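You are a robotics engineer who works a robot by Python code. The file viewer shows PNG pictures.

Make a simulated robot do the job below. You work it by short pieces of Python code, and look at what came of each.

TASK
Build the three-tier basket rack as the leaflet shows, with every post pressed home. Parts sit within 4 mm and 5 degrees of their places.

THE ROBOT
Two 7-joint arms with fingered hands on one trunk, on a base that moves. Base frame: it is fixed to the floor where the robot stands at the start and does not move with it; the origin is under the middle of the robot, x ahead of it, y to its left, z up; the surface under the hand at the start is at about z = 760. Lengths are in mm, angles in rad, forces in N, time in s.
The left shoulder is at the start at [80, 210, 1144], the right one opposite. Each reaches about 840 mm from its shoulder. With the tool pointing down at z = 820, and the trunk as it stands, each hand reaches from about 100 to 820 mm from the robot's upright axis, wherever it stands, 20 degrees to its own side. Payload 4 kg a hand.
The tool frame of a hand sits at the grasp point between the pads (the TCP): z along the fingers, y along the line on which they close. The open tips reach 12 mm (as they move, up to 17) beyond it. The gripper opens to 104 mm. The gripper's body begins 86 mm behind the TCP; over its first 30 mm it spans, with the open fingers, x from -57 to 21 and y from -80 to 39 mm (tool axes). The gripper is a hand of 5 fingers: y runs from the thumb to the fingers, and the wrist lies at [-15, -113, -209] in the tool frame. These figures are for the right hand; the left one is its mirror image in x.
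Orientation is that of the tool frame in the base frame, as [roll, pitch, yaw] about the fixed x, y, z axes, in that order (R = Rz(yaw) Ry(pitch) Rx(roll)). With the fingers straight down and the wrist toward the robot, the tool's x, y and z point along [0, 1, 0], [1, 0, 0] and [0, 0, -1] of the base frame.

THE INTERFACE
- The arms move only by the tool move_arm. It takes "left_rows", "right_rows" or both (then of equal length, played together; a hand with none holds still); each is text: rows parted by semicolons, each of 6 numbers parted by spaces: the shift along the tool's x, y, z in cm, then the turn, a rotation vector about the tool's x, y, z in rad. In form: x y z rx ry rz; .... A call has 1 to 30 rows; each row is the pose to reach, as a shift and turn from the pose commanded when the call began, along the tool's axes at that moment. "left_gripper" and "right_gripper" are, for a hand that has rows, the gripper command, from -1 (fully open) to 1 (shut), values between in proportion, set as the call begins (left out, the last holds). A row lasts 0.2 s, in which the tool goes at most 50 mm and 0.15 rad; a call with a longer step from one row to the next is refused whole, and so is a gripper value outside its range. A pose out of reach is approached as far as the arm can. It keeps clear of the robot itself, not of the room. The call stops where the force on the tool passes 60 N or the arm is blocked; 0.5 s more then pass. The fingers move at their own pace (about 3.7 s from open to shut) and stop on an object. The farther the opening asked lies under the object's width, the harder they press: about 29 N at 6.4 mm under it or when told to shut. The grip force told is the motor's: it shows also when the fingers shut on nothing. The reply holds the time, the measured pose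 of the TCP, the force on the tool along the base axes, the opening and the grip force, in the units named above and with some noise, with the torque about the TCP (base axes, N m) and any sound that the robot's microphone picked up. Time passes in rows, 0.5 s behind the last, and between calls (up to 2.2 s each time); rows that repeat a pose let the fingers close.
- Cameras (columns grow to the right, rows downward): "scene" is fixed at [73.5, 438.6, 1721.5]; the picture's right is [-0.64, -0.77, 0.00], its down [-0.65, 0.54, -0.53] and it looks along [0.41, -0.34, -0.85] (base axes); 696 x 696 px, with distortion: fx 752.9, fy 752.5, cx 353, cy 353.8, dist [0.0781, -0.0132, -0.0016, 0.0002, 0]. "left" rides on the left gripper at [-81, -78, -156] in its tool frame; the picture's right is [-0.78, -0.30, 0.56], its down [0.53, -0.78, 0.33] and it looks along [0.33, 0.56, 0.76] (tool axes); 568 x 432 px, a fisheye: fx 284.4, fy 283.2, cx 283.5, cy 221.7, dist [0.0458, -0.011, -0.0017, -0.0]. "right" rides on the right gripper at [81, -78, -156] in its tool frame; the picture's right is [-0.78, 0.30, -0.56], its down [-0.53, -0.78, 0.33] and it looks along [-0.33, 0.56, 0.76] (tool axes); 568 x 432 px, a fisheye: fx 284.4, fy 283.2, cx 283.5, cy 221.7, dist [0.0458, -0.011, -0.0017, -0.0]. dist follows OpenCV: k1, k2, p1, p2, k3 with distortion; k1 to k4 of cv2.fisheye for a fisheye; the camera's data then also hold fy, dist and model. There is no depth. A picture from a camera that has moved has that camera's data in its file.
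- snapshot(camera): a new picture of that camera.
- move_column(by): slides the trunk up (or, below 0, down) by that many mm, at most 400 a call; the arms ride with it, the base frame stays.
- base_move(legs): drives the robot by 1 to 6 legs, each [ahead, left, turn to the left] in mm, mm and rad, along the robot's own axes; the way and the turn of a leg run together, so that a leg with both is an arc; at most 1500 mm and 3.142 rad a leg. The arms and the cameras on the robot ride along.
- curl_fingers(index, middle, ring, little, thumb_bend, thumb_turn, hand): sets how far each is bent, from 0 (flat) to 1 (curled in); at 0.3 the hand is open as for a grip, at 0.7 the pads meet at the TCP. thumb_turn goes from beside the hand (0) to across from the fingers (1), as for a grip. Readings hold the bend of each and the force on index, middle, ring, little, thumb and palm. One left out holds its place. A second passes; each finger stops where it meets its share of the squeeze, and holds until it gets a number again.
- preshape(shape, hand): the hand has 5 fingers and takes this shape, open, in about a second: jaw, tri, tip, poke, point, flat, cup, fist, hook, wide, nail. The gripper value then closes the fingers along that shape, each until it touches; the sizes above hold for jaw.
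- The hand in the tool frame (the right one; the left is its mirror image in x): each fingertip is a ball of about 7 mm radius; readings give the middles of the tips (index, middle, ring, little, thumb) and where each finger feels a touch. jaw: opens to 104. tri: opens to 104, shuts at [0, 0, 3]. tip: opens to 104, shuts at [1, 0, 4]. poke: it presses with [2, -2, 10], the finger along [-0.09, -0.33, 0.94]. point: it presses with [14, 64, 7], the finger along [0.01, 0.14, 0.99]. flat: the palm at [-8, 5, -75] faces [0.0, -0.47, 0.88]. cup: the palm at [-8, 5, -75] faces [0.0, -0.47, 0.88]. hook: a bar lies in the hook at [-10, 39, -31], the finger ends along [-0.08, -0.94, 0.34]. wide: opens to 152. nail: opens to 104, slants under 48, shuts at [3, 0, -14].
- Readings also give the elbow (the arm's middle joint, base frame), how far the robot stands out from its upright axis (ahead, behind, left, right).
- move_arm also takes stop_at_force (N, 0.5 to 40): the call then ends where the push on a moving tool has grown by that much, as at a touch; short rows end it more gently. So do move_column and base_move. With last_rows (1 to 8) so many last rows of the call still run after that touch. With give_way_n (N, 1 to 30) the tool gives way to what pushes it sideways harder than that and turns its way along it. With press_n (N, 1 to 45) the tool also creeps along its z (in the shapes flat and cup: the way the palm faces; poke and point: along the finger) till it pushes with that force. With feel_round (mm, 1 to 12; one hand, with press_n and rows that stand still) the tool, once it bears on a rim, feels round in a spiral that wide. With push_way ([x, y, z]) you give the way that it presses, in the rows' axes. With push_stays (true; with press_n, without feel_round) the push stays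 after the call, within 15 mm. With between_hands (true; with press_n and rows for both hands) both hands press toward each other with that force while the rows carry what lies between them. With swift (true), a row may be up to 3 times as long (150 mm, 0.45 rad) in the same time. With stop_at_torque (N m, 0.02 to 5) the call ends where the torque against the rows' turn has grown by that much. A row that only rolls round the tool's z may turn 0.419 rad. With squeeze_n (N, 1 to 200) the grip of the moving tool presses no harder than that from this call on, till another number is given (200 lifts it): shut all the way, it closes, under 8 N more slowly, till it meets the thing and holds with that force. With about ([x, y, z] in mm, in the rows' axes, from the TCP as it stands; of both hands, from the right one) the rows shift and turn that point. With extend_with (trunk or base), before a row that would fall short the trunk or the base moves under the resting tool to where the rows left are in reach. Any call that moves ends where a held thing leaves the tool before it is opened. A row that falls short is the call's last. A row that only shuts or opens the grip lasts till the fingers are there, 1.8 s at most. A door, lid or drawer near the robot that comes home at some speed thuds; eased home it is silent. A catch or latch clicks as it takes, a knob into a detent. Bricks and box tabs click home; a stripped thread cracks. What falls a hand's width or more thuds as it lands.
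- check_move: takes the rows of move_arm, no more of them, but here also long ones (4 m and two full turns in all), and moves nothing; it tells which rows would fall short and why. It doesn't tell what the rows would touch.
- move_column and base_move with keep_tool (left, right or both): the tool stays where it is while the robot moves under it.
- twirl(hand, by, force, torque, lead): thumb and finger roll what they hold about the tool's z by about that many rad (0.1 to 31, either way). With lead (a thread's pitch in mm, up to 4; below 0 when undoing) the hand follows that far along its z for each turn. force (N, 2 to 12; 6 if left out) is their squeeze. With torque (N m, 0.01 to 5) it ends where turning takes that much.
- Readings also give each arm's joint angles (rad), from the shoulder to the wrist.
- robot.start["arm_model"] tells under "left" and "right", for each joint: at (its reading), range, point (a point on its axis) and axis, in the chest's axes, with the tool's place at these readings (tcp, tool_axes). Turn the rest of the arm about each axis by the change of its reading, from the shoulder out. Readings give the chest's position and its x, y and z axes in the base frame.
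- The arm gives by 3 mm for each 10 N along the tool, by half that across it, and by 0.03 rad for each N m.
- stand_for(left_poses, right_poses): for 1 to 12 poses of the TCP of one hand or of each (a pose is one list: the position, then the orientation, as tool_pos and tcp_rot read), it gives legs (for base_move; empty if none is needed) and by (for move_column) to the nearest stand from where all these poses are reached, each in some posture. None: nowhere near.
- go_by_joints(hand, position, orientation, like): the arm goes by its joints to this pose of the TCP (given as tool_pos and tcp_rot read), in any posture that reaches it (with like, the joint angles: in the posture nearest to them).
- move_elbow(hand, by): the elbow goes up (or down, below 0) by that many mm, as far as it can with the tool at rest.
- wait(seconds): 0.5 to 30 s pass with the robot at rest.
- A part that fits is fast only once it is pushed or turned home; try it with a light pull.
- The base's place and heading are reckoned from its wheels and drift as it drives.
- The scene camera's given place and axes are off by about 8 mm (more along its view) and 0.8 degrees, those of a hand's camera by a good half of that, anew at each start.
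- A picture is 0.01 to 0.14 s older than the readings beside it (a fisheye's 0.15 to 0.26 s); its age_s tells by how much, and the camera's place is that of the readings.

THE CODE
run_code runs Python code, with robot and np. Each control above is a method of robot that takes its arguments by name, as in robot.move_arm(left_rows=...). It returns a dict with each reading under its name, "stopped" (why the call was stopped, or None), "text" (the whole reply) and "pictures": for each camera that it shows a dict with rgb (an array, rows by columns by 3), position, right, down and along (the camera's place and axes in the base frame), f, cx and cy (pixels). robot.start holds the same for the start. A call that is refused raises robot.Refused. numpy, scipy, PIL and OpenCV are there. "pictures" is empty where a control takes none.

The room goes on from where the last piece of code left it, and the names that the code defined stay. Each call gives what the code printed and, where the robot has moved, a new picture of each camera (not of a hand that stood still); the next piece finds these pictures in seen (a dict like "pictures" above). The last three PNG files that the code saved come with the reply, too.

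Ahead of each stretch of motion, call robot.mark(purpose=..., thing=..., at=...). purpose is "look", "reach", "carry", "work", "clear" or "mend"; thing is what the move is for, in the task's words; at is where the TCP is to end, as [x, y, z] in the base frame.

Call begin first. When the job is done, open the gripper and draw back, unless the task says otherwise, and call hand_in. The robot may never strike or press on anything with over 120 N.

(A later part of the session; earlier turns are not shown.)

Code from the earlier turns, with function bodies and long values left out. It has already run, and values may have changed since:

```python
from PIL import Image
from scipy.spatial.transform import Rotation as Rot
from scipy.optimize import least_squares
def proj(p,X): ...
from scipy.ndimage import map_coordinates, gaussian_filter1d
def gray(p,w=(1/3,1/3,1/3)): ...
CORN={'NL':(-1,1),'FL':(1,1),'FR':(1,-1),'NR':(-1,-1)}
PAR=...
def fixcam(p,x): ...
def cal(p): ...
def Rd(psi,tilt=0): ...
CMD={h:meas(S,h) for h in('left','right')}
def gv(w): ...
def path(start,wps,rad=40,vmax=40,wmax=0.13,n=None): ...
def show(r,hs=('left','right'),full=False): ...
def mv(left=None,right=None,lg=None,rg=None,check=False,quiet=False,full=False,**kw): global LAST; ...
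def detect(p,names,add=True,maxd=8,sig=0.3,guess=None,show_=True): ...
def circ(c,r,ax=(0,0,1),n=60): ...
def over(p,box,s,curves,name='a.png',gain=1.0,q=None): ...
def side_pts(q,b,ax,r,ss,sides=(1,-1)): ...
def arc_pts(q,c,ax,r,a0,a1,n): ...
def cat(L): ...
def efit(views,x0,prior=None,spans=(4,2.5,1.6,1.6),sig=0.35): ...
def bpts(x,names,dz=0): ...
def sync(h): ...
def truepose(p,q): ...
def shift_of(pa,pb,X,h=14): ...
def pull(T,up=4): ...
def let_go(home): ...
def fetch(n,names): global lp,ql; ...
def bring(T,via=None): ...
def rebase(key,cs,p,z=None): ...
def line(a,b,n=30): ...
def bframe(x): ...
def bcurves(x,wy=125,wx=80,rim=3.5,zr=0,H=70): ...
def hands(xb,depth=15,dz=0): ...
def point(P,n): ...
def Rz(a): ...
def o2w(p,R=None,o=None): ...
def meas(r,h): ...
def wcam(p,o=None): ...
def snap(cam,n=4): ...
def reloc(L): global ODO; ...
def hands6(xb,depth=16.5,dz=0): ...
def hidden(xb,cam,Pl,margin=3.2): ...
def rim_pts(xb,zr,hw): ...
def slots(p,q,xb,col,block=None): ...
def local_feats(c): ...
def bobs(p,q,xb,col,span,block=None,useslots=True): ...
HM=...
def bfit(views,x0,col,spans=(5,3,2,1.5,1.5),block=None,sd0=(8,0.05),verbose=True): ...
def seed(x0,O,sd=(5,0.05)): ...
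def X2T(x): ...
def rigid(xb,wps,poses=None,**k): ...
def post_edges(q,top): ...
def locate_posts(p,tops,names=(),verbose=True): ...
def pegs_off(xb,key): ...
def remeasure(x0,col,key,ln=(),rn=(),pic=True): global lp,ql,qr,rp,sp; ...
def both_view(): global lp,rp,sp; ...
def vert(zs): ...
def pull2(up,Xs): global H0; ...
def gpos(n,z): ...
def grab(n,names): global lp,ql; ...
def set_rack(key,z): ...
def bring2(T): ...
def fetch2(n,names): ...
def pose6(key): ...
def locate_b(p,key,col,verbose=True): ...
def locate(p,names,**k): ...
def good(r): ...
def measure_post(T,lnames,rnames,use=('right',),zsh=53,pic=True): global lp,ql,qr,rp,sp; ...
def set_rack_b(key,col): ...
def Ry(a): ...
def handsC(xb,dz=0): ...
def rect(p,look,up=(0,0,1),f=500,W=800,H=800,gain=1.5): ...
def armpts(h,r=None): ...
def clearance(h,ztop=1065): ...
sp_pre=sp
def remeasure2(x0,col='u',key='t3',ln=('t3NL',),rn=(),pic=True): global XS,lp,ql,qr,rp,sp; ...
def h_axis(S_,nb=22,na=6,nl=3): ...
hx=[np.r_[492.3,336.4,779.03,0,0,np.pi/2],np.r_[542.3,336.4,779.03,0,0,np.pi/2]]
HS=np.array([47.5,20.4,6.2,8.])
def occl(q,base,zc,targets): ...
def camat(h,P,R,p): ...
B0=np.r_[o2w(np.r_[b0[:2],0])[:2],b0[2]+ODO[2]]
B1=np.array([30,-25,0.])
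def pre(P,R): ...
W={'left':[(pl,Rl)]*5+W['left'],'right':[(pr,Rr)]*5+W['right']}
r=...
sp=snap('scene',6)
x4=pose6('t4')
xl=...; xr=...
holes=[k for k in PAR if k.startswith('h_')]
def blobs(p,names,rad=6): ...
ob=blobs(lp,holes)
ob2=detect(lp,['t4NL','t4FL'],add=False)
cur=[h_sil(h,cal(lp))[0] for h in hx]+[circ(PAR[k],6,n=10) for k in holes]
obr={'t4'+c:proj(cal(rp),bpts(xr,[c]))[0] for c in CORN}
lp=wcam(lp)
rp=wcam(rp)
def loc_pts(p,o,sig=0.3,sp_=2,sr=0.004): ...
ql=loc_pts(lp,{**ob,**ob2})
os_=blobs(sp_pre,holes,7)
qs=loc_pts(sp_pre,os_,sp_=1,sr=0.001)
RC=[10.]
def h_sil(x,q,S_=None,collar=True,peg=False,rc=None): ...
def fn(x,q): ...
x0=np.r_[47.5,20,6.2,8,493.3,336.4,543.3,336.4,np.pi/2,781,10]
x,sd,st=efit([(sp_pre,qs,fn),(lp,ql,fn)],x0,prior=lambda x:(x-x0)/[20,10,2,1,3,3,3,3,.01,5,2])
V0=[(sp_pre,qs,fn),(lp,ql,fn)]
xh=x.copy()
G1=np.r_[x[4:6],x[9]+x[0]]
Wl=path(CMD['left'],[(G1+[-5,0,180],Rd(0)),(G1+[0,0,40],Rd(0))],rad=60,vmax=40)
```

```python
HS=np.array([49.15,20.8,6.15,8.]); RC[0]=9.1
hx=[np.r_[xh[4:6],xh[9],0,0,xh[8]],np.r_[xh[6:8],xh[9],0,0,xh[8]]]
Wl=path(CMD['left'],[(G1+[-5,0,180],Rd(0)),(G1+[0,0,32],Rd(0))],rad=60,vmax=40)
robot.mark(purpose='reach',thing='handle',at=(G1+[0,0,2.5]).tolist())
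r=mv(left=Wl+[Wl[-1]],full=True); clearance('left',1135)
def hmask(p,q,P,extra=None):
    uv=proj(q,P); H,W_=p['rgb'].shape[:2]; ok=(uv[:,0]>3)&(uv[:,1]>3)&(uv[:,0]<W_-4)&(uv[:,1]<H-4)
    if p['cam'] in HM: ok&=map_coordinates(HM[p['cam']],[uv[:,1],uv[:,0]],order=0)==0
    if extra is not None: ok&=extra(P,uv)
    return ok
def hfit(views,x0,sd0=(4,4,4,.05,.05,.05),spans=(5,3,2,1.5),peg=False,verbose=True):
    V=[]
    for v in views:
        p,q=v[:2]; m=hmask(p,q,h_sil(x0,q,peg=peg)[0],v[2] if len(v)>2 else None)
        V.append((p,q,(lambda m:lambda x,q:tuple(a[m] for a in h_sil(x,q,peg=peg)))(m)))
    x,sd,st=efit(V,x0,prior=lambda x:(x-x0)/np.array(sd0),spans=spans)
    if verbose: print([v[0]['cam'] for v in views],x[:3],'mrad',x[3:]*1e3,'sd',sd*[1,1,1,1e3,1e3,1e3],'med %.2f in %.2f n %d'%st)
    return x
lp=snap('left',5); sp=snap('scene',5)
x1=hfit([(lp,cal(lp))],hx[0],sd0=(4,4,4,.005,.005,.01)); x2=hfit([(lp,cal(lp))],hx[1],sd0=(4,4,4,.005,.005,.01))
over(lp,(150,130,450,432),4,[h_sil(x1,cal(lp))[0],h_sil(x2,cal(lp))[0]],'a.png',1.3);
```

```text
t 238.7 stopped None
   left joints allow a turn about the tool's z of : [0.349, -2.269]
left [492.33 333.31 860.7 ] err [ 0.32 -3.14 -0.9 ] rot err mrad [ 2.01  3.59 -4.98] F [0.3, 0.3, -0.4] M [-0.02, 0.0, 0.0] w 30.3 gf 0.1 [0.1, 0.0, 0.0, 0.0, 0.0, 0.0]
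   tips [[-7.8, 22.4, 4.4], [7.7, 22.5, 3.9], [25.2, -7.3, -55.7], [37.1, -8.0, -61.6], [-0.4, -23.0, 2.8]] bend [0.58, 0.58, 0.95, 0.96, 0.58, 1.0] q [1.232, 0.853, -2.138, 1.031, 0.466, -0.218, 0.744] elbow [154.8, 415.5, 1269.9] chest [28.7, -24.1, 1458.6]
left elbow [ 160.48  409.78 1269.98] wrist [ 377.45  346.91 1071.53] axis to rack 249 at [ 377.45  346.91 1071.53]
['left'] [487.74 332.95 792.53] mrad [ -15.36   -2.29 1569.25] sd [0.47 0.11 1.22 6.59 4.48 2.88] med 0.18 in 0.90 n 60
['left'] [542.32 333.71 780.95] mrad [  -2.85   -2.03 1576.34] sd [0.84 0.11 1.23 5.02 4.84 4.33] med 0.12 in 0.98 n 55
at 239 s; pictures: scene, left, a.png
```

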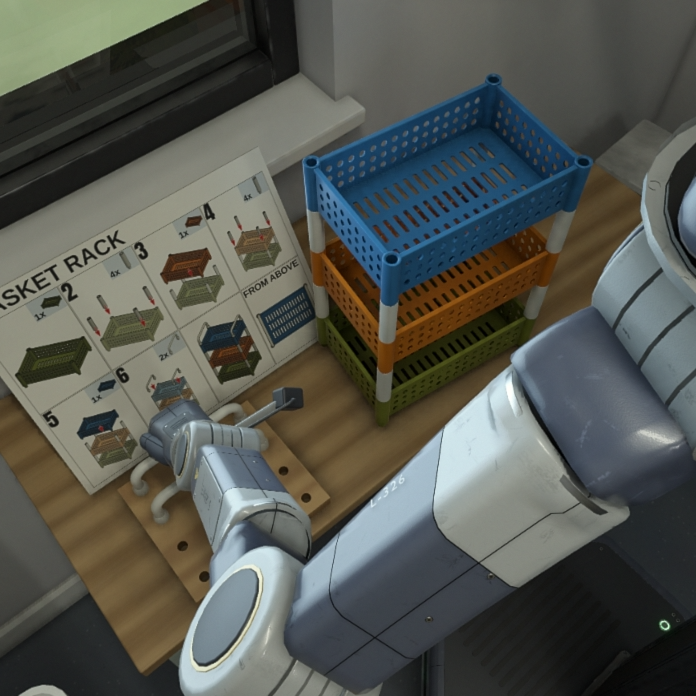

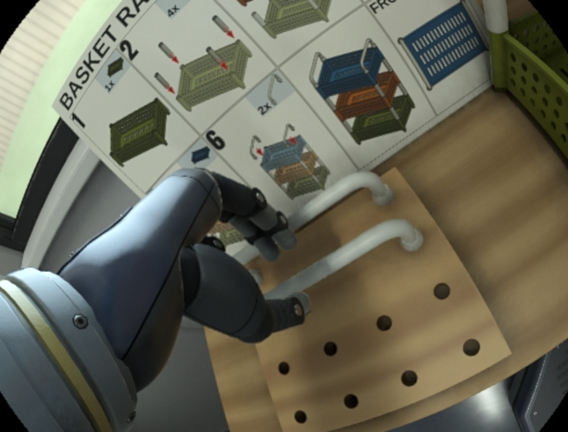

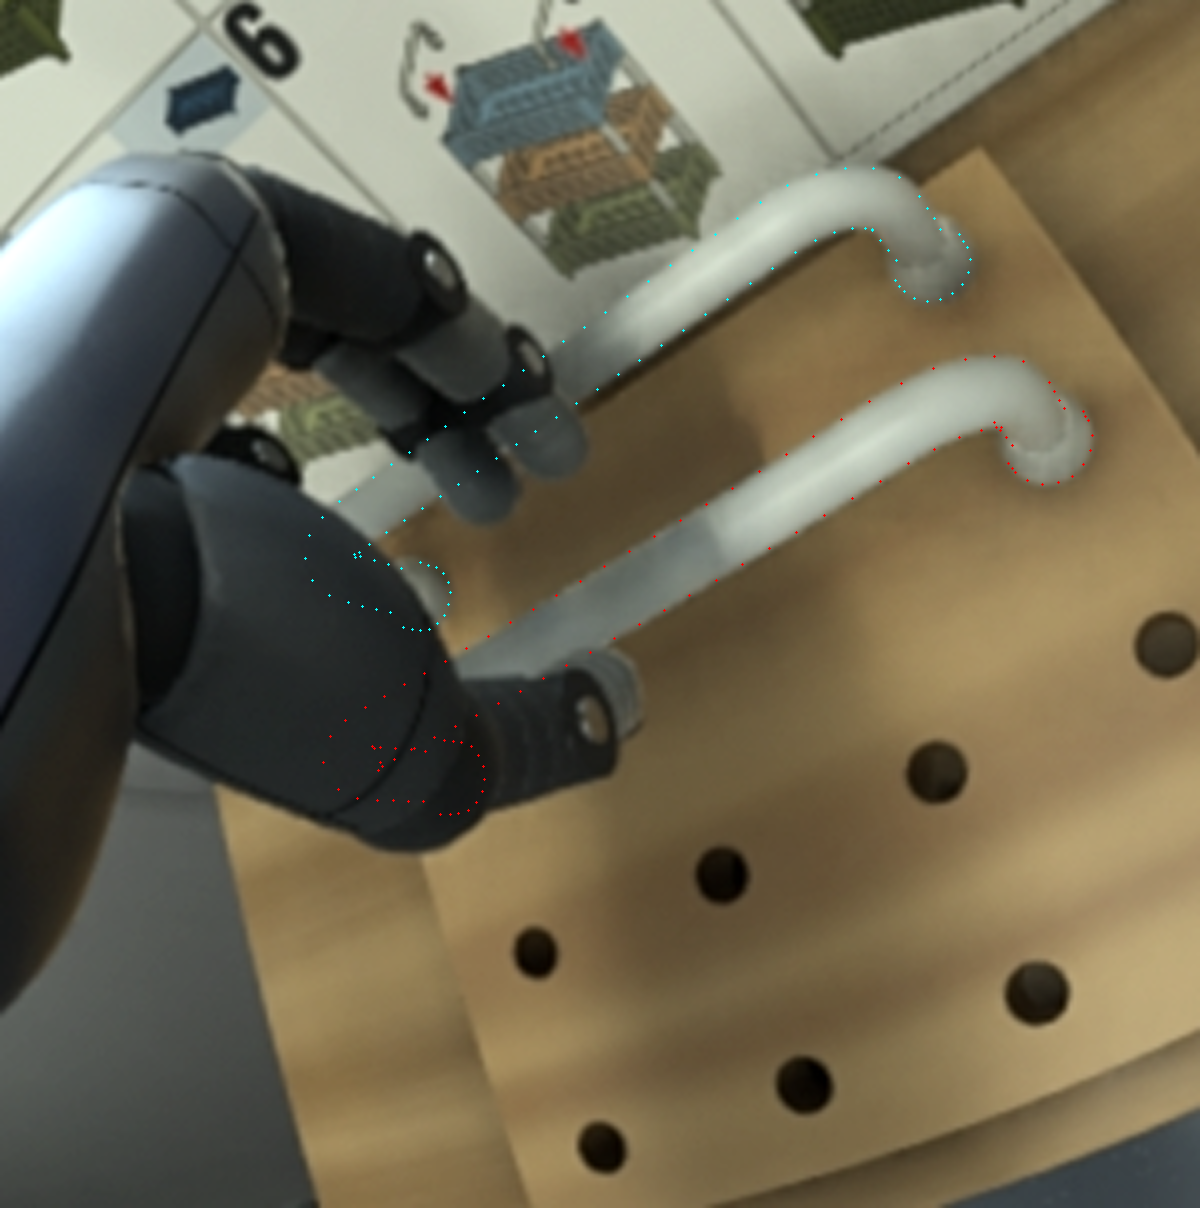

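```python
ob=blobs(lp,holes,13); ql=loc_pts(lp,ob); print(truepose(lp,ql)[0],lp['tcp'][0])
def masked(p,q,fn,x,extra=None):
    m=hmask(p,q,fn(x,q)[0],extra); return (p,q,lambda x,q:tuple(a[m] for a in fn(x,q)))
V1=V0+[masked(lp,ql,fn,xh,lambda P,uv:(uv[:,0]>312))]
x,sd,st=efit(V1,xh,prior=lambda x:(x-xh)/[20,10,2,1,3,3,3,3,.01,5,2]); print(x,sd,st)
over(lp,(280,150,440,310),7,[fn(x,ql)[0]],'a.png',1.3);
```

```text
h_n0 [470.96 347.  ] [ 4.63 -1.  ] 235.0
h_f0 [441.41 290.78] [ 3.79 -1.58] 214.0
h_n1 [408.59 377.82] [ 3.63 -0.48] 213.0
h_f1 [383.5  322.91] [ 3.04 -0.42] 198.0
h_n2 [350.61 400.79] [2.88 0.36] 170.0
h_f2 [330.05 348.42] [ 2.51 -0.23] 157.0
h_n3 [300.25 416.53] [2.02 0.61] 128.0
h_f3 [283.57 367.83] [1.73 0.28] 121.0
cam shift [ 0.74  2.91 -2.19] [ 0.57 -0.83  1.99] rms px 0.15043650637562536
[493.23 336.34 858.65] [492.33 333.31 860.7 ]
[ 48.61  20.69   6.3    8.   492.04 336.42 542.23 336.6    1.57 781.03   9.28] [0.38 0.3  0.03 1.   0.09 0.07 0.12 0.07 0.   0.41 0.08] (np.float64(0.19292327387521052), np.float64(0.9092627599243857), 529)
at 239 s; pictures: a.png
```

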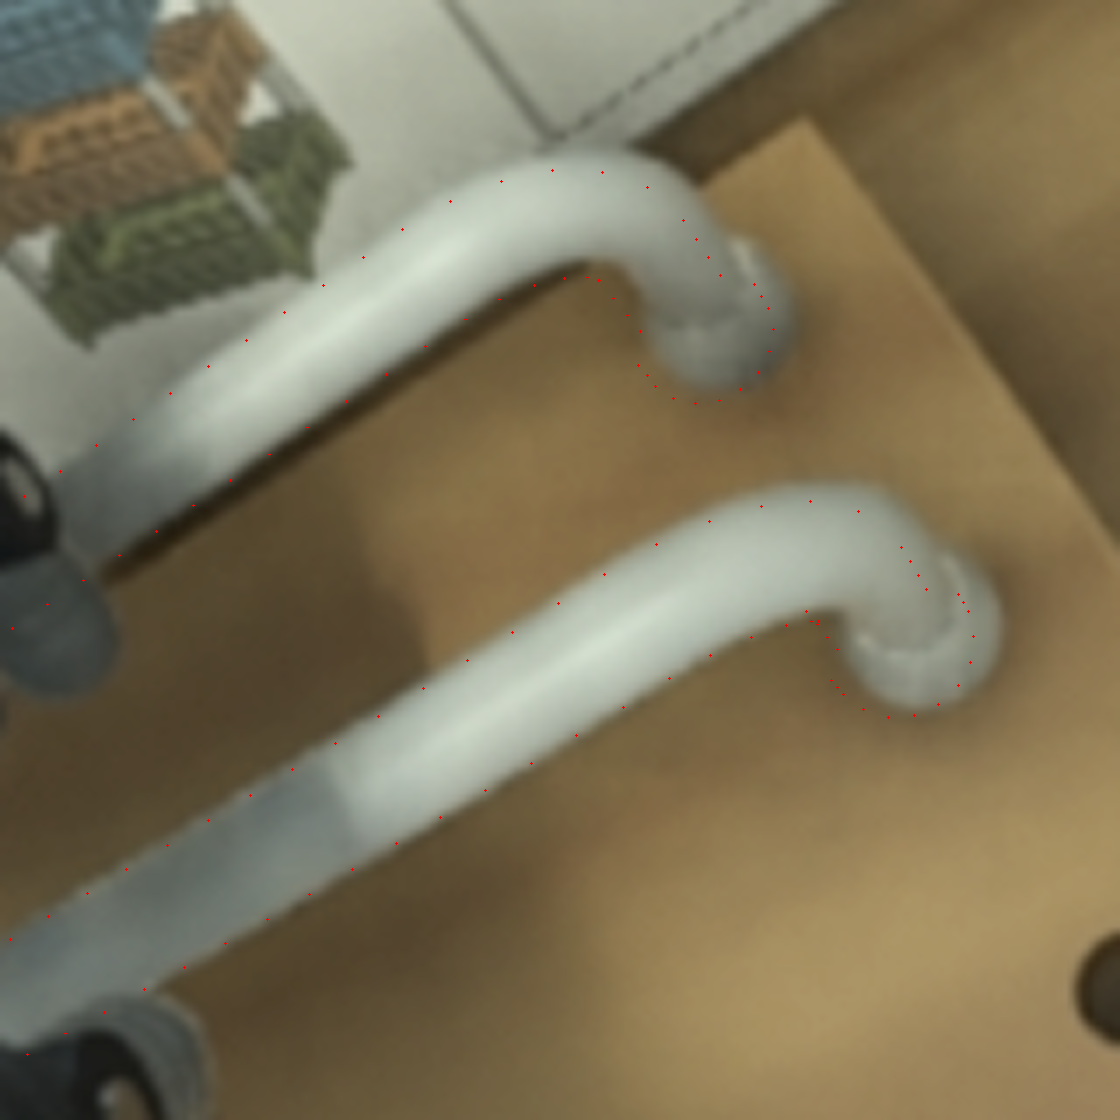

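```python
xh=x.copy(); HS=np.array([48.6,20.7,6.25,8.]); RC[0]=9.25
hx=[np.r_[xh[4:6],xh[9],0,0,xh[8]],np.r_[xh[6:8],xh[9],0,0,xh[8]]]
G1=hx[0][:3]+[0,0,HS[0]]
Pt,Rt=truepose(lp,ql); sync('left'); OFFB=Pt-lp['tcp'][0]
a=(CMD['left'][0]+(G1+[0.3,0,2.5]-Pt),Rd(0)@Rt.T@CMD['left'][1])
r=mv(left=path(CMD['left'],[a],vmax=12))
lp=snap('left',5); ob=blobs(lp,holes,15); ql=loc_pts(lp,ob); Pt,Rt=truepose(lp,ql); print('bar in tool',Rt.T@(G1-Pt))
over(lp,(200,150,480,400),4,[h_sil(h,ql)[0] for h in hx],'a.png',1.3,q=ql);
```

```text
t 240.0 stopped None
   left joints allow a turn about the tool's z of : [1.047, -2.094]
left [492.84 335.5  834.9 ] err [1.41 2.11 0.73] rot err mrad [-2.42 -1.8   2.46] F [0.4, -0.7, 0.6] M [0.01, 0.01, -0.02] w 30.3 gf 0.0 [0.0, 0.0, 0.0, 0.1, 0.0, 0.1]
h_n0 [474.29 350.63] [ 4.75 -2.54] 295.0
h_f0 [441.91 287.56] [ 3.96 -2.84] 266.0
h_n1 [404.09 384.06] [ 3.96 -1.96] 267.0
h_f1 [376.66 323.07] [ 2.81 -1.21] 256.0
h_n2 [339.95 407.62] [ 3.46 -0.99] 204.0
h_f2 [318.54 349.69] [ 3.04 -1.43] 184.0
h_f3 [269.09 369.3 ] [ 2.58 -1.03] 141.0
cam shift [-0.06  2.55 -1.08] [-0.71 -2.25  3.45] rms px 0.32053272878510974
bar in tool [-2.12 -0.79  4.47]
at 240 s; pictures: scene, left, a.png
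```

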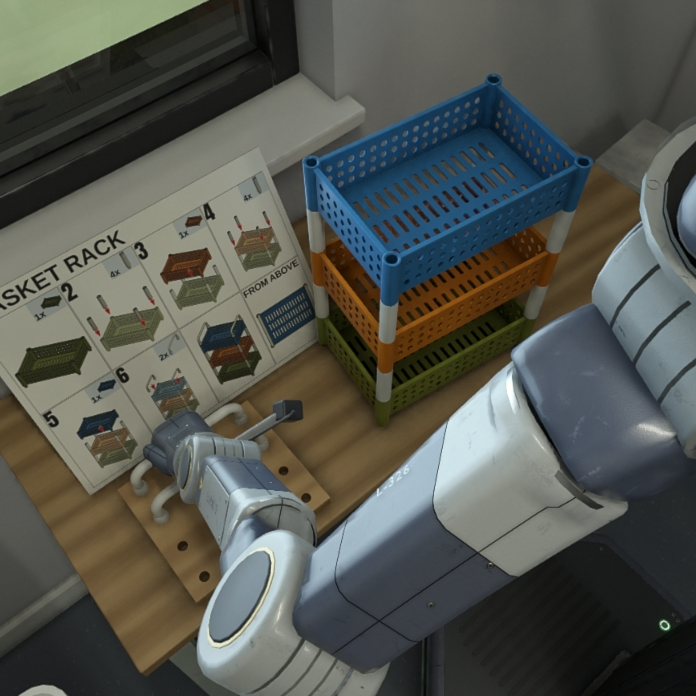

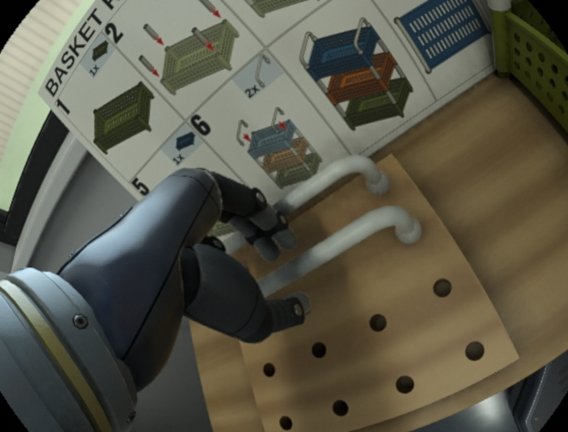

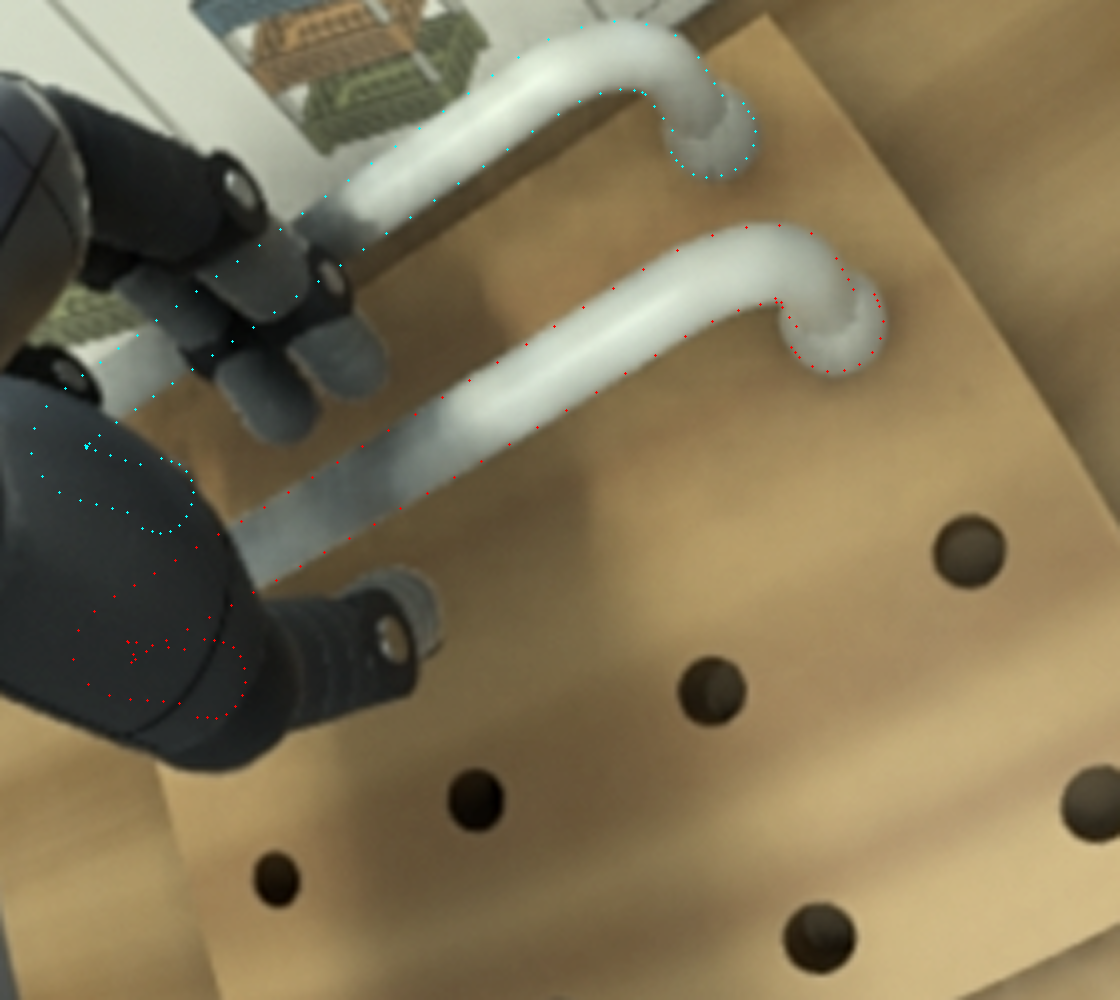

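```python
a=(CMD['left'][0]+[0,-0.5,-2.0],CMD['left'][1])
r=mv(left=[a]*5,lg=gv(2.5),squeeze_n=8,full=True)
lp=snap('left',5); ob=blobs(lp,[h for h in holes if h!='h_n3'],15); ql=loc_pts(lp,ob); Pt,Rt=truepose(lp,ql); print('bar in tool',Rt.T@(G1-Pt))
sp=snap('scene',5); lp_g,ql_g=lp,ql
over(lp,(200,150,480,400),4,[h_sil(h,ql)[0] for h in hx],'a.png',1.3,q=ql);
```

```text
t 241.4 stopped None
   left_mean force : [-0.11, 0.1, 0.32]
   left_touch : [[-7.8, 3.5, 4.5], [9.3, 4.1, 4.2], None, None, [0.1, -9.2, 2.9]]
   right_mean force : [0.0, 0.08, 0.18]
   left joints allow a turn about the tool's z of : [1.047, -2.094]
left [491.64 335.61 835.  ] err [0.21 2.72 2.83] rot err mrad [-2.42 -1.8   2.46] F [0.0, 0.4, -0.6] M [-0.03, -0.03, -0.01] w 10.0 gf 8.3 [3.4, 3.7, 0.0, 0.0, 6.9, 0.0]
   tips [[-8.3, 9.0, 3.9], [9.5, 8.9, 3.9], [25.0, -6.8, -59.1], [36.2, -7.7, -64.7], [-0.4, -14.4, 2.3]] bend [0.68, 0.68, 0.97, 0.98, 0.64, 1.0] q [1.178, 0.792, -2.112, 0.895, 0.463, -0.14, 0.735] elbow [166.3, 400.6, 1257.3] chest [29.1, -24.1, 1458.6]
h_n0 [472.98 351.94] [ 7.09 -1.62] 300.0
h_f0 [440.46 288.29] [ 6.23 -2.2 ] 271.0
h_n1 [402.08 385.31] [ 5.85 -0.93] 270.0
h_f1 [374.57 323.9 ] [ 4.56 -0.42] 260.0
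h_n2 [337.64 408.61] [4.9  0.01] 207.0
h_f2 [316.32 350.43] [ 4.45 -0.6 ] 190.0
h_f3 [266.69 369.95] [ 3.46 -0.17] 139.0
cam shift [ 1.08  3.71 -1.57] [-0.91 -2.84  2.44] rms px 0.34518178348359824
bar in tool [-3.46 -0.74  4.13]
at 241 s; pictures: scene, left, a.png
```

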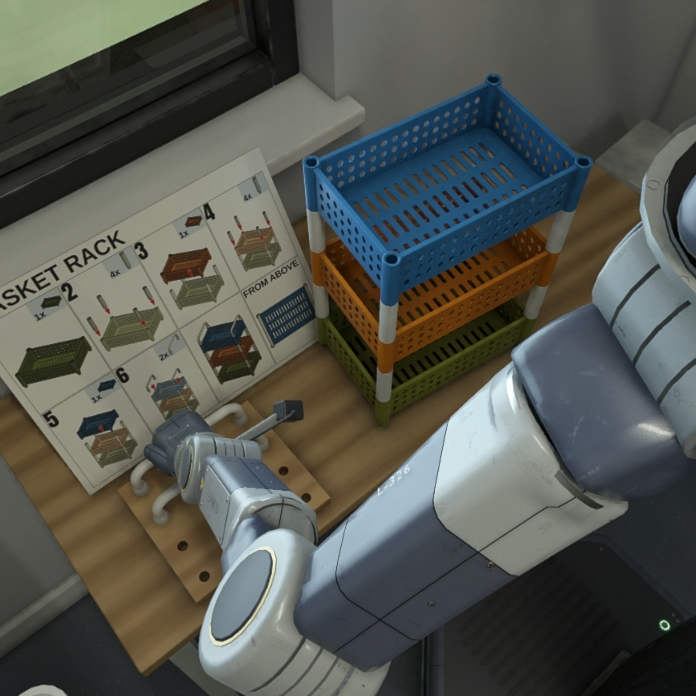

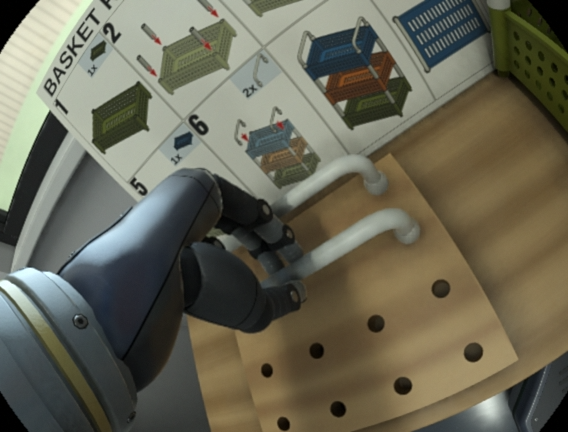

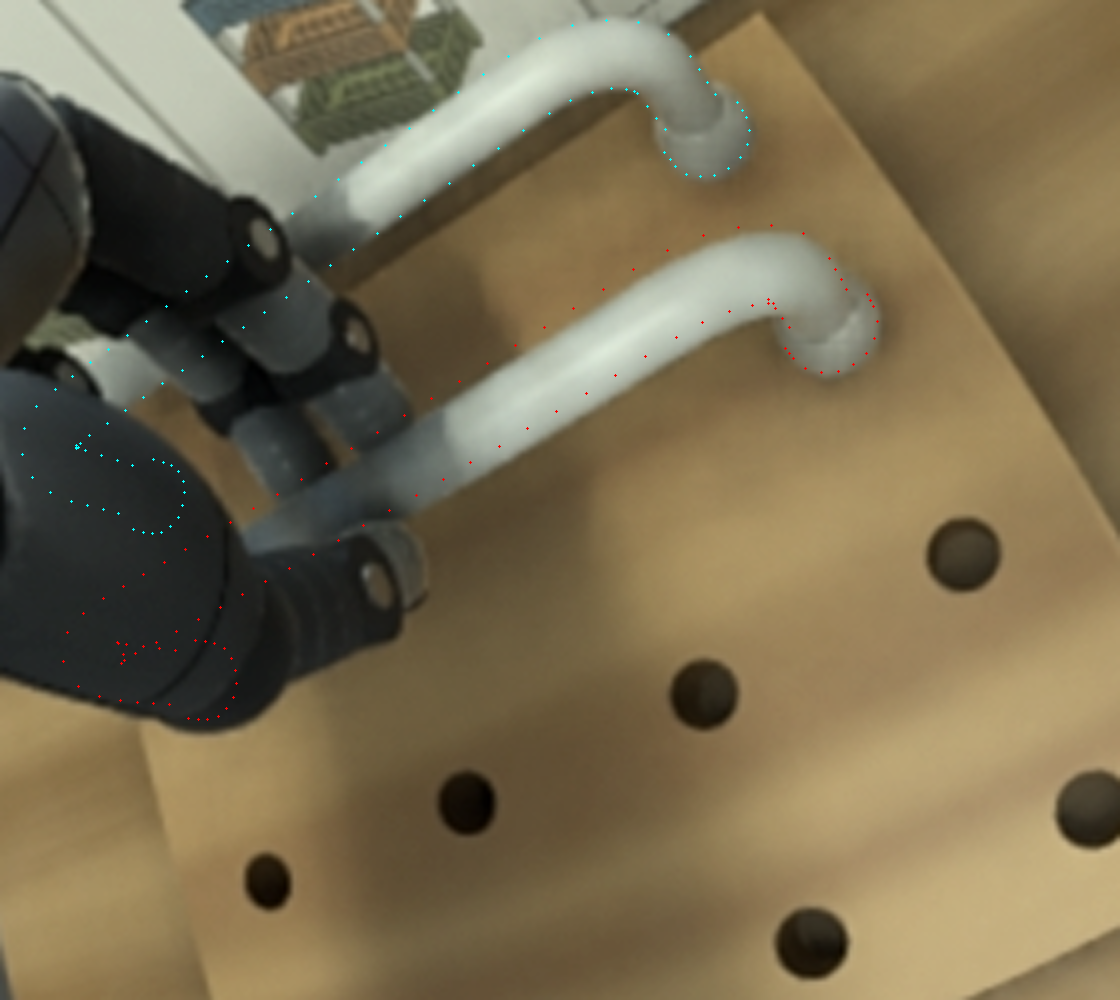

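```python
F4=bframe(pose6('t4')); yaw4=PAR['t4'][2]
HOME={'R':np.r_[F4([0,-125,1.5]),0,0,yaw4],'L':np.r_[F4([0,125,1.5]),0,0,yaw4]}
sync('left'); p0,R0=CMD['left']
robot.mark(purpose='carry',thing='handle',at=(HOME['R'][:3]+[0,0,52]).tolist())
r=mv(left=[(p0+[0,0,z],R0) for z in(3,9,16,25,35,40)],full=True)
lp=snap('left',5); sp=snap('scene',5); ob=blobs(lp,holes,13); ql=loc_pts(lp,ob); Pt,Rt=truepose(lp,ql)
c0=Pt+Rt@[-3.5,-2.7,4]-[0,0,HS[0]]; x0=np.r_[c0+[2,0,0],Rot.from_matrix(Ry(-2.3)@Rz(np.pi/2)).as_rotvec()]
Image.fromarray(np.hstack([over(lp,(230,150,480,400),4,[h_sil(x0,ql,peg=True)[0]],None,1.3,q=ql),over(sp,(100,350,300,550),5,[h_sil(x0,cal(sp),peg=True)[0]],None,1.5)])).save('a.png')
```

```text
t 242.9 stopped None
   left_touch : [[-8.9, 3.9, 3.3], [8.4, 4.2, 4.1], None, None, [-0.2, -9.1, 2.6]]
   left joints allow a turn about the tool's z of : [0.349, -2.443]
left [490.14 335.12 873.7 ] err [-1.5  -0.49 -1.3 ] rot err mrad [2.   0.01 0.  ] F [-1.2, 0.6, -0.9] M [0.03, 0.0, 0.01] w 7.3 gf 7.5 [3.7, 4.5, 0.0, 0.1, 8.1, 0.1]
   tips [[-8.8, 9.4, 3.9], [9.5, 8.9, 3.9], [25.0, -4.3, -65.1], [37.7, -6.3, -70.0], [0.6, -14.1, 3.4]] bend [0.68, 0.68, 1.0, 1.0, 0.65, 1.0] q [1.272, 0.874, -2.138, 1.093, 0.473, -0.246, 0.733] elbow [150.7, 420.8, 1274.6] chest [28.9, -24.0, 1458.6]
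h_n0 [471.23 346.59] [ 4.31 -0.09] 219.0
h_f0 [443.35 292.17] [ 3.3  -1.23] 199.0
h_n1 [410.77 376.04] [2.59 0.7 ] 200.0
h_f1 [386.9  322.76] [1.8  0.18] 185.0
h_n2 [354.28 398.14] [1.37 1.47] 165.0
h_f2 [334.68 347.09] [0.93 0.36] 153.0
h_n3 [304.63 413.62] [0.16 1.71] 121.0
h_f3 [288.87 365.89] [0.04 0.87] 119.0
cam shift [ 1.06  2.69 -5.01] [ 0.83 -0.33  1.28] rms px 0.16784130027443628
at 243 s; pictures: scene, left, a.png
```

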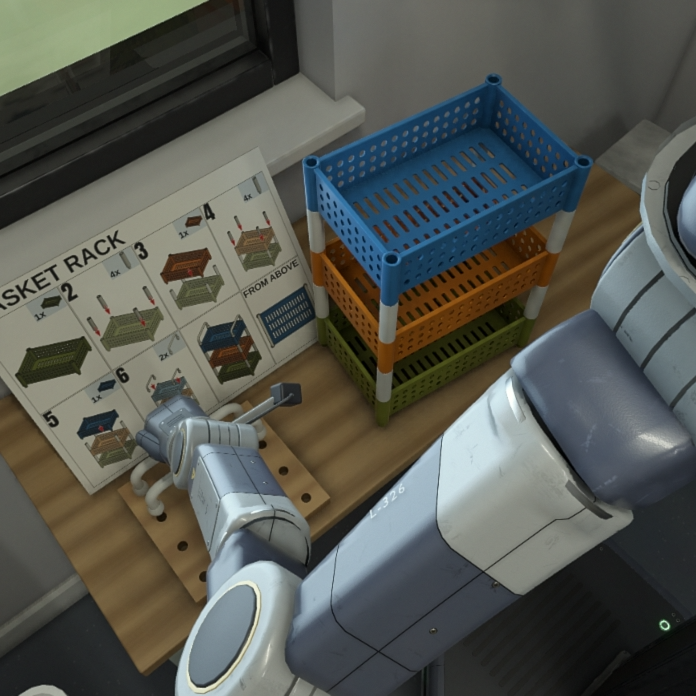

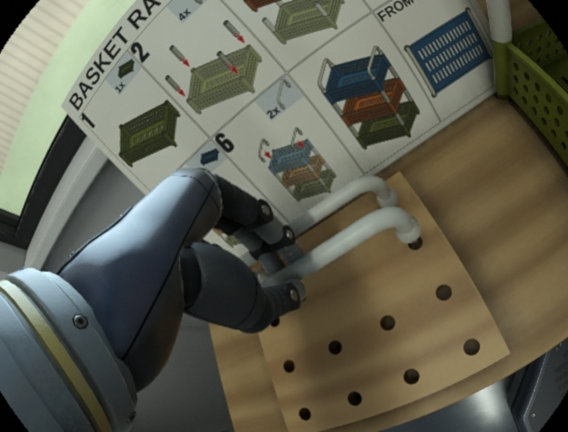

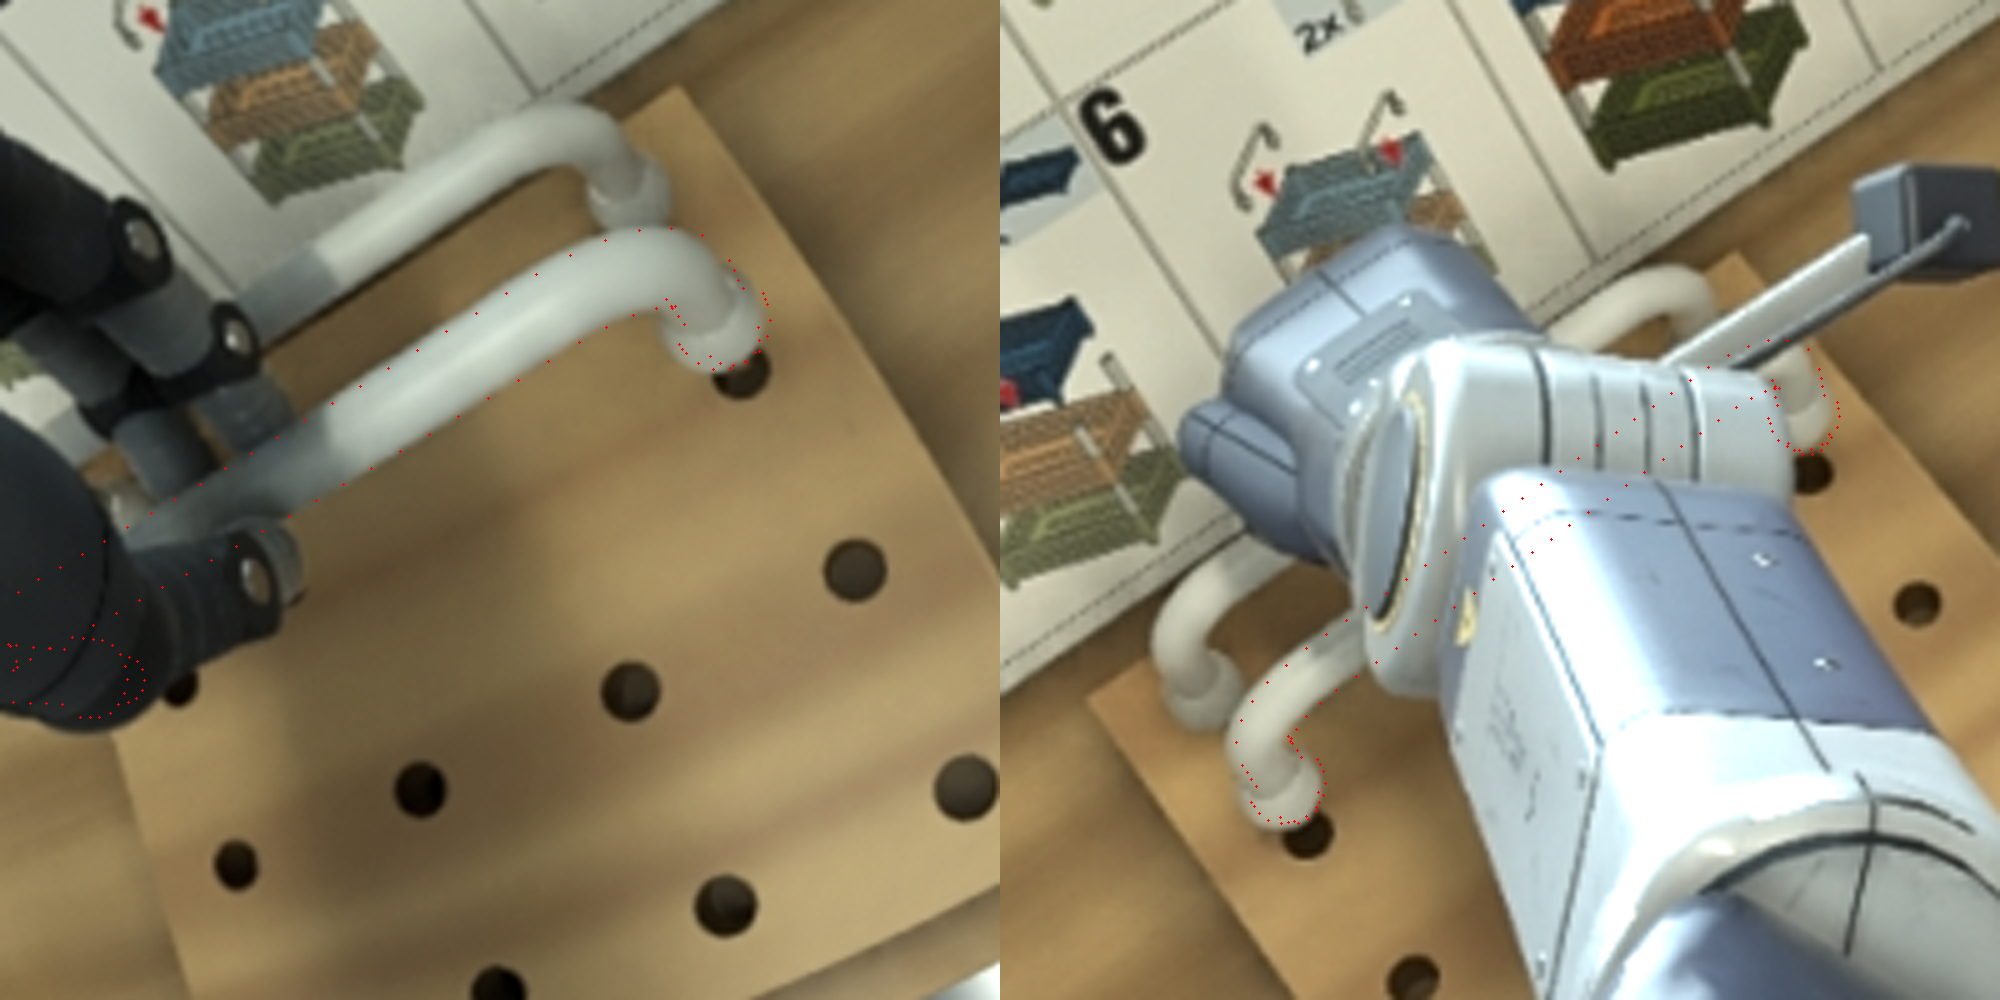

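```python
qs=loc_pts(sp_pre,os_,sp_=1,sr=0.001)
LM=lambda P,uv:(uv[:,0]>308)
xh1=hfit([(lp,ql,LM),(sp,qs,lambda P,uv:(uv[:,0]<170)|(uv[:,0]>260))],x0,sd0=(3,3,3,.05,.05,.05))
def inhand(x,Pt,Rt):
    c,R=X2T(x); return Rt.T@(c-Pt),Rt.T@R
def tool_for(x,IH):
    c,R=X2T(x); Rt=R@IH[1].T; return c-Rt@IH[0],Rt
def handle_at(P,R,IH): return np.r_[P+R@IH[0],Rot.from_matrix(R@IH[1]).as_rotvec()]
IH=inhand(xh1,Pt,Rt); print('in hand',IH[0],'bar',IH[0]+IH[1]@[0,0,HS[0]],'rot',1e3*Rot.from_matrix(IH[1]@np.diag([1,-1,-1])).as_rotvec())
up6=lambda z:np.r_[0,0,z,0,0,0]
T1=tool_for(HOME['R']+up6(28),IH); print(T1[0])
sync('left'); p0,R0=CMD['left']
Wl=path(CMD['left'],[([485,310,1090],Rd(-30)),([485,250,1240],Rd(-65)),([468,-90,1238],T1[1]),T1],rad=60,vmax=42)
print(len(Wl)); c=mv(left=Wl,check=True)
for P,R in Wl:
    x=handle_at(P,R,IH); print(P.round(),bframe(x)([[-80,0,-12],[80,0,-12]]).round().tolist())
```

```text
cam shift [-0.4   0.14 -0.09] [-0.34  0.08 -0.19] rms px 0.0706455716915189
['left', 'scene'] [489.4  336.14 819.13] mrad [ -28.57  -20.06 1577.59] sd [0.35 0.1  0.9  5.6  5.11 2.36] med 0.22 in 0.95 n 102
in hand [-1.6  -2.07 49.65] bar [-1.4  -3.47  1.07] rot [-28.95  -4.17  -4.24]
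[ 464.93 -160.7  1212.27]
21
every row is in reach
left fingertips at the last pose, as now bent (base frame): [[456.0, -163.0, 1208.0], [474.0, -166.0, 1208.0], [491.0, -156.0, 1277.0], [503.0, -157.0, 1283.0], [468.0, -142.0, 1210.0]]
[490. 333. 895.] [[485.0, 251.0, 833.0], [491.0, 411.0, 832.0]]
[489. 328. 936.] [[475.0, 247.0, 875.0], [498.0, 406.0, 874.0]]
[488. 323. 978.] [[466.0, 244.0, 917.0], [505.0, 399.0, 916.0]]
[ 487.  318. 1020.] [[457.0, 242.0, 958.0], [512.0, 392.0, 958.0]]
[ 486.  313. 1060.] [[449.0, 240.0, 999.0], [518.0, 384.0, 998.0]]
[ 485.  304. 1098.] [[440.0, 236.0, 1036.0], [525.0, 372.0, 1036.0]]
[ 485.  293. 1132.] [[432.0, 231.0, 1070.0], [534.0, 355.0, 1070.0]]
[ 485.  281. 1164.] [[424.0, 226.0, 1102.0], [541.0, 335.0, 1102.0]]
[ 485.  268. 1196.] [[418.0, 222.0, 1134.0], [548.0, 315.0, 1134.0]]
[ 485.  250. 1221.] [[412.0, 213.0, 1160.0], [553.0, 288.0, 1159.0]]
[ 483.  221. 1236.] [[408.0, 191.0, 1175.0], [555.0, 253.0, 1174.0]]
[ 482.  183. 1240.] [[404.0, 158.0, 1178.0], [555.0, 210.0, 1178.0]]
[ 480.  141. 1239.] [[400.0, 122.0, 1178.0], [555.0, 163.0, 1178.0]]
[ 477.   99. 1239.] [[397.0, 86.0, 1178.0], [554.0, 116.0, 1177.0]]
[ 475.   57. 1239.] [[394.0, 50.0, 1177.0], [553.0, 69.0, 1177.0]]
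[ 473.   15. 1239.] [[392.0, 14.0, 1177.0], [552.0, 21.0, 1177.0]]
[ 471.  -27. 1238.] [[390.0, -22.0, 1177.0], [550.0, -26.0, 1177.0]]
[ 469.  -69. 1238.] [[388.0, -57.0, 1176.0], [548.0, -73.0, 1176.0]]
[ 467. -109. 1230.] [[387.0, -95.0, 1169.0], [546.0, -116.0, 1169.0]]
[ 466. -145. 1218.] [[385.0, -131.0, 1156.0], [544.0, -152.0, 1156.0]]
[ 465. -161. 1212.] [[385.0, -146.0, 1151.0], [543.0, -168.0, 1151.0]]
at 243 s; pictures: scene
```

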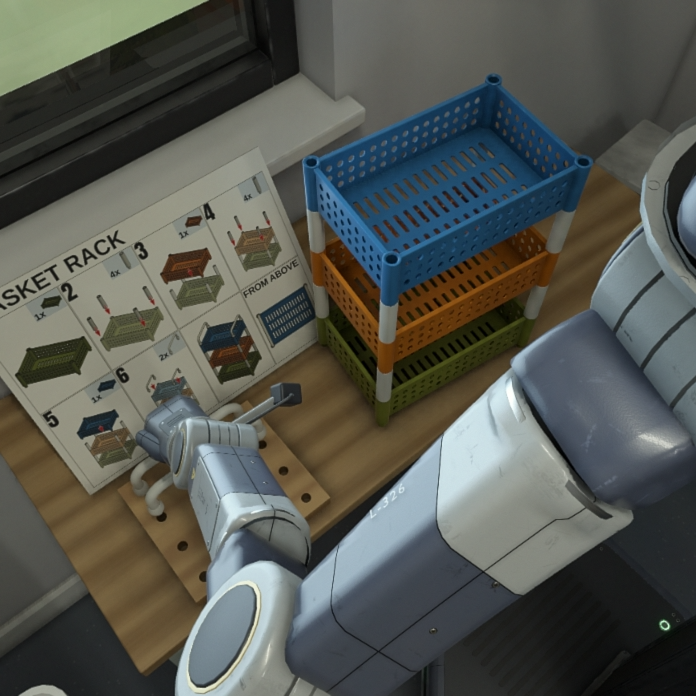

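```python
r=mv(left=Wl+[Wl[-1]],full=True)
sp=snap('scene',6); rp=snap('right',5); lp=snap('left',5)
ql=locate_b(lp,'t4','u'); qr=locate_b(rp,'t4','u'); qs=cal(sp)
Pt,Rt=truepose(lp,ql); x0=handle_at(Pt,Rt,IH); print(x0-HOME['R'])
x4=pose6('t4')
Image.fromarray(np.vstack([over(lp,(168,100,568,432),3,[h_sil(x0,ql,peg=True)[0]]+bcurves(x4,rim=3,zr=-1.1),None,1.4,q=ql),over(rp,(200,0,440,220),5,[h_sil(x0,qr,peg=True)[0]]+bcurves(x4,rim=3,zr=-1.1),None,1.7,q=qr)])).save('a.png')
```

```text
t 249.6 stopped None
   left_touch : [[-9.3, 4.0, 3.4], [9.1, 3.8, 3.1], None, None, [0.1, -9.7, 2.9]]
   left joints allow a turn about the tool's z of : [1.396, -3.316]
left [ 467.08 -159.95 1212.1 ] err [ 2.15  0.75 -0.17] rot err mrad [ 2.49 -1.25 -0.9 ] F [0.9, 0.3, 0.2] M [0.03, -0.01, -0.03] w 7.3 gf 8.0 [3.7, 4.4, 0.0, 0.1, 8.1, 0.0]
   tips [[-8.8, 9.4, 3.9], [9.5, 8.9, 3.9], [25.0, -4.3, -65.1], [37.7, -6.3, -70.0], [0.6, -14.1, 3.4]] bend [0.68, 0.68, 1.0, 1.0, 0.65, 1.0] q [0.005, 1.196, -1.152, 1.274, 1.414, -1.314, -0.607] elbow [375.0, 212.6, 1343.1] chest [30.0, -26.2, 1458.4]
left on basket: shift [-1.89  0.33 -0.8 ] mrad [-4.59  1.17  6.11] n 125 med 0.14
right on basket: shift [-4.29  0.16 -9.93] mrad [ 1.52 25.21 12.87] n 193 med 0.33
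[ 1.07  2.21 26.91  0.01 -0.01 -0.  ]
at 250 s; pictures: scene, left
```

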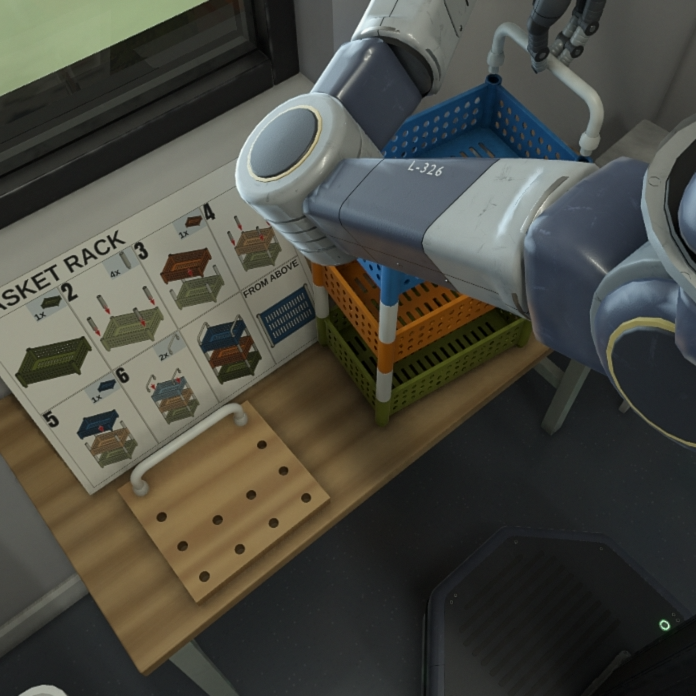

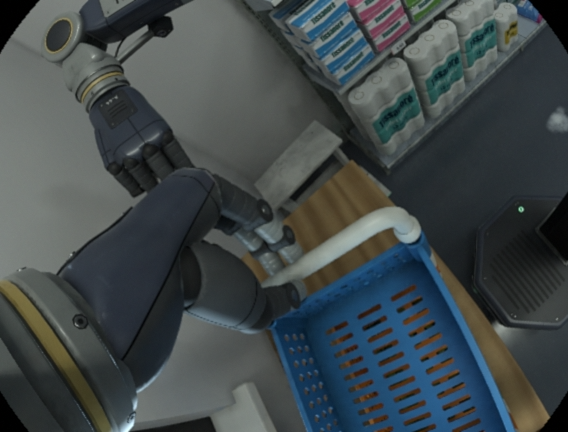

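```python
print(rp['rgb'].shape)
Image.fromarray(np.hstack([over(sp,(470,10,620,180),6,[h_sil(x0,qs,peg=True)[0]],None,1.5),over(rp,(220,0,400,204),5,[h_sil(x0,qr,peg=True)[0]]+bcurves(x4,rim=3,zr=-1.1),None,1.7,q=qr)])).save('b.png')
Image.fromarray(over(lp,(168,100,568,432),3,[h_sil(x0,ql,peg=True)[0]]+bcurves(x4,rim=3,zr=-1.1),None,1.4,q=ql)).save('c.png')
```

```text
(432, 568, 3)
at 250 s; pictures: b.png, c.png
```

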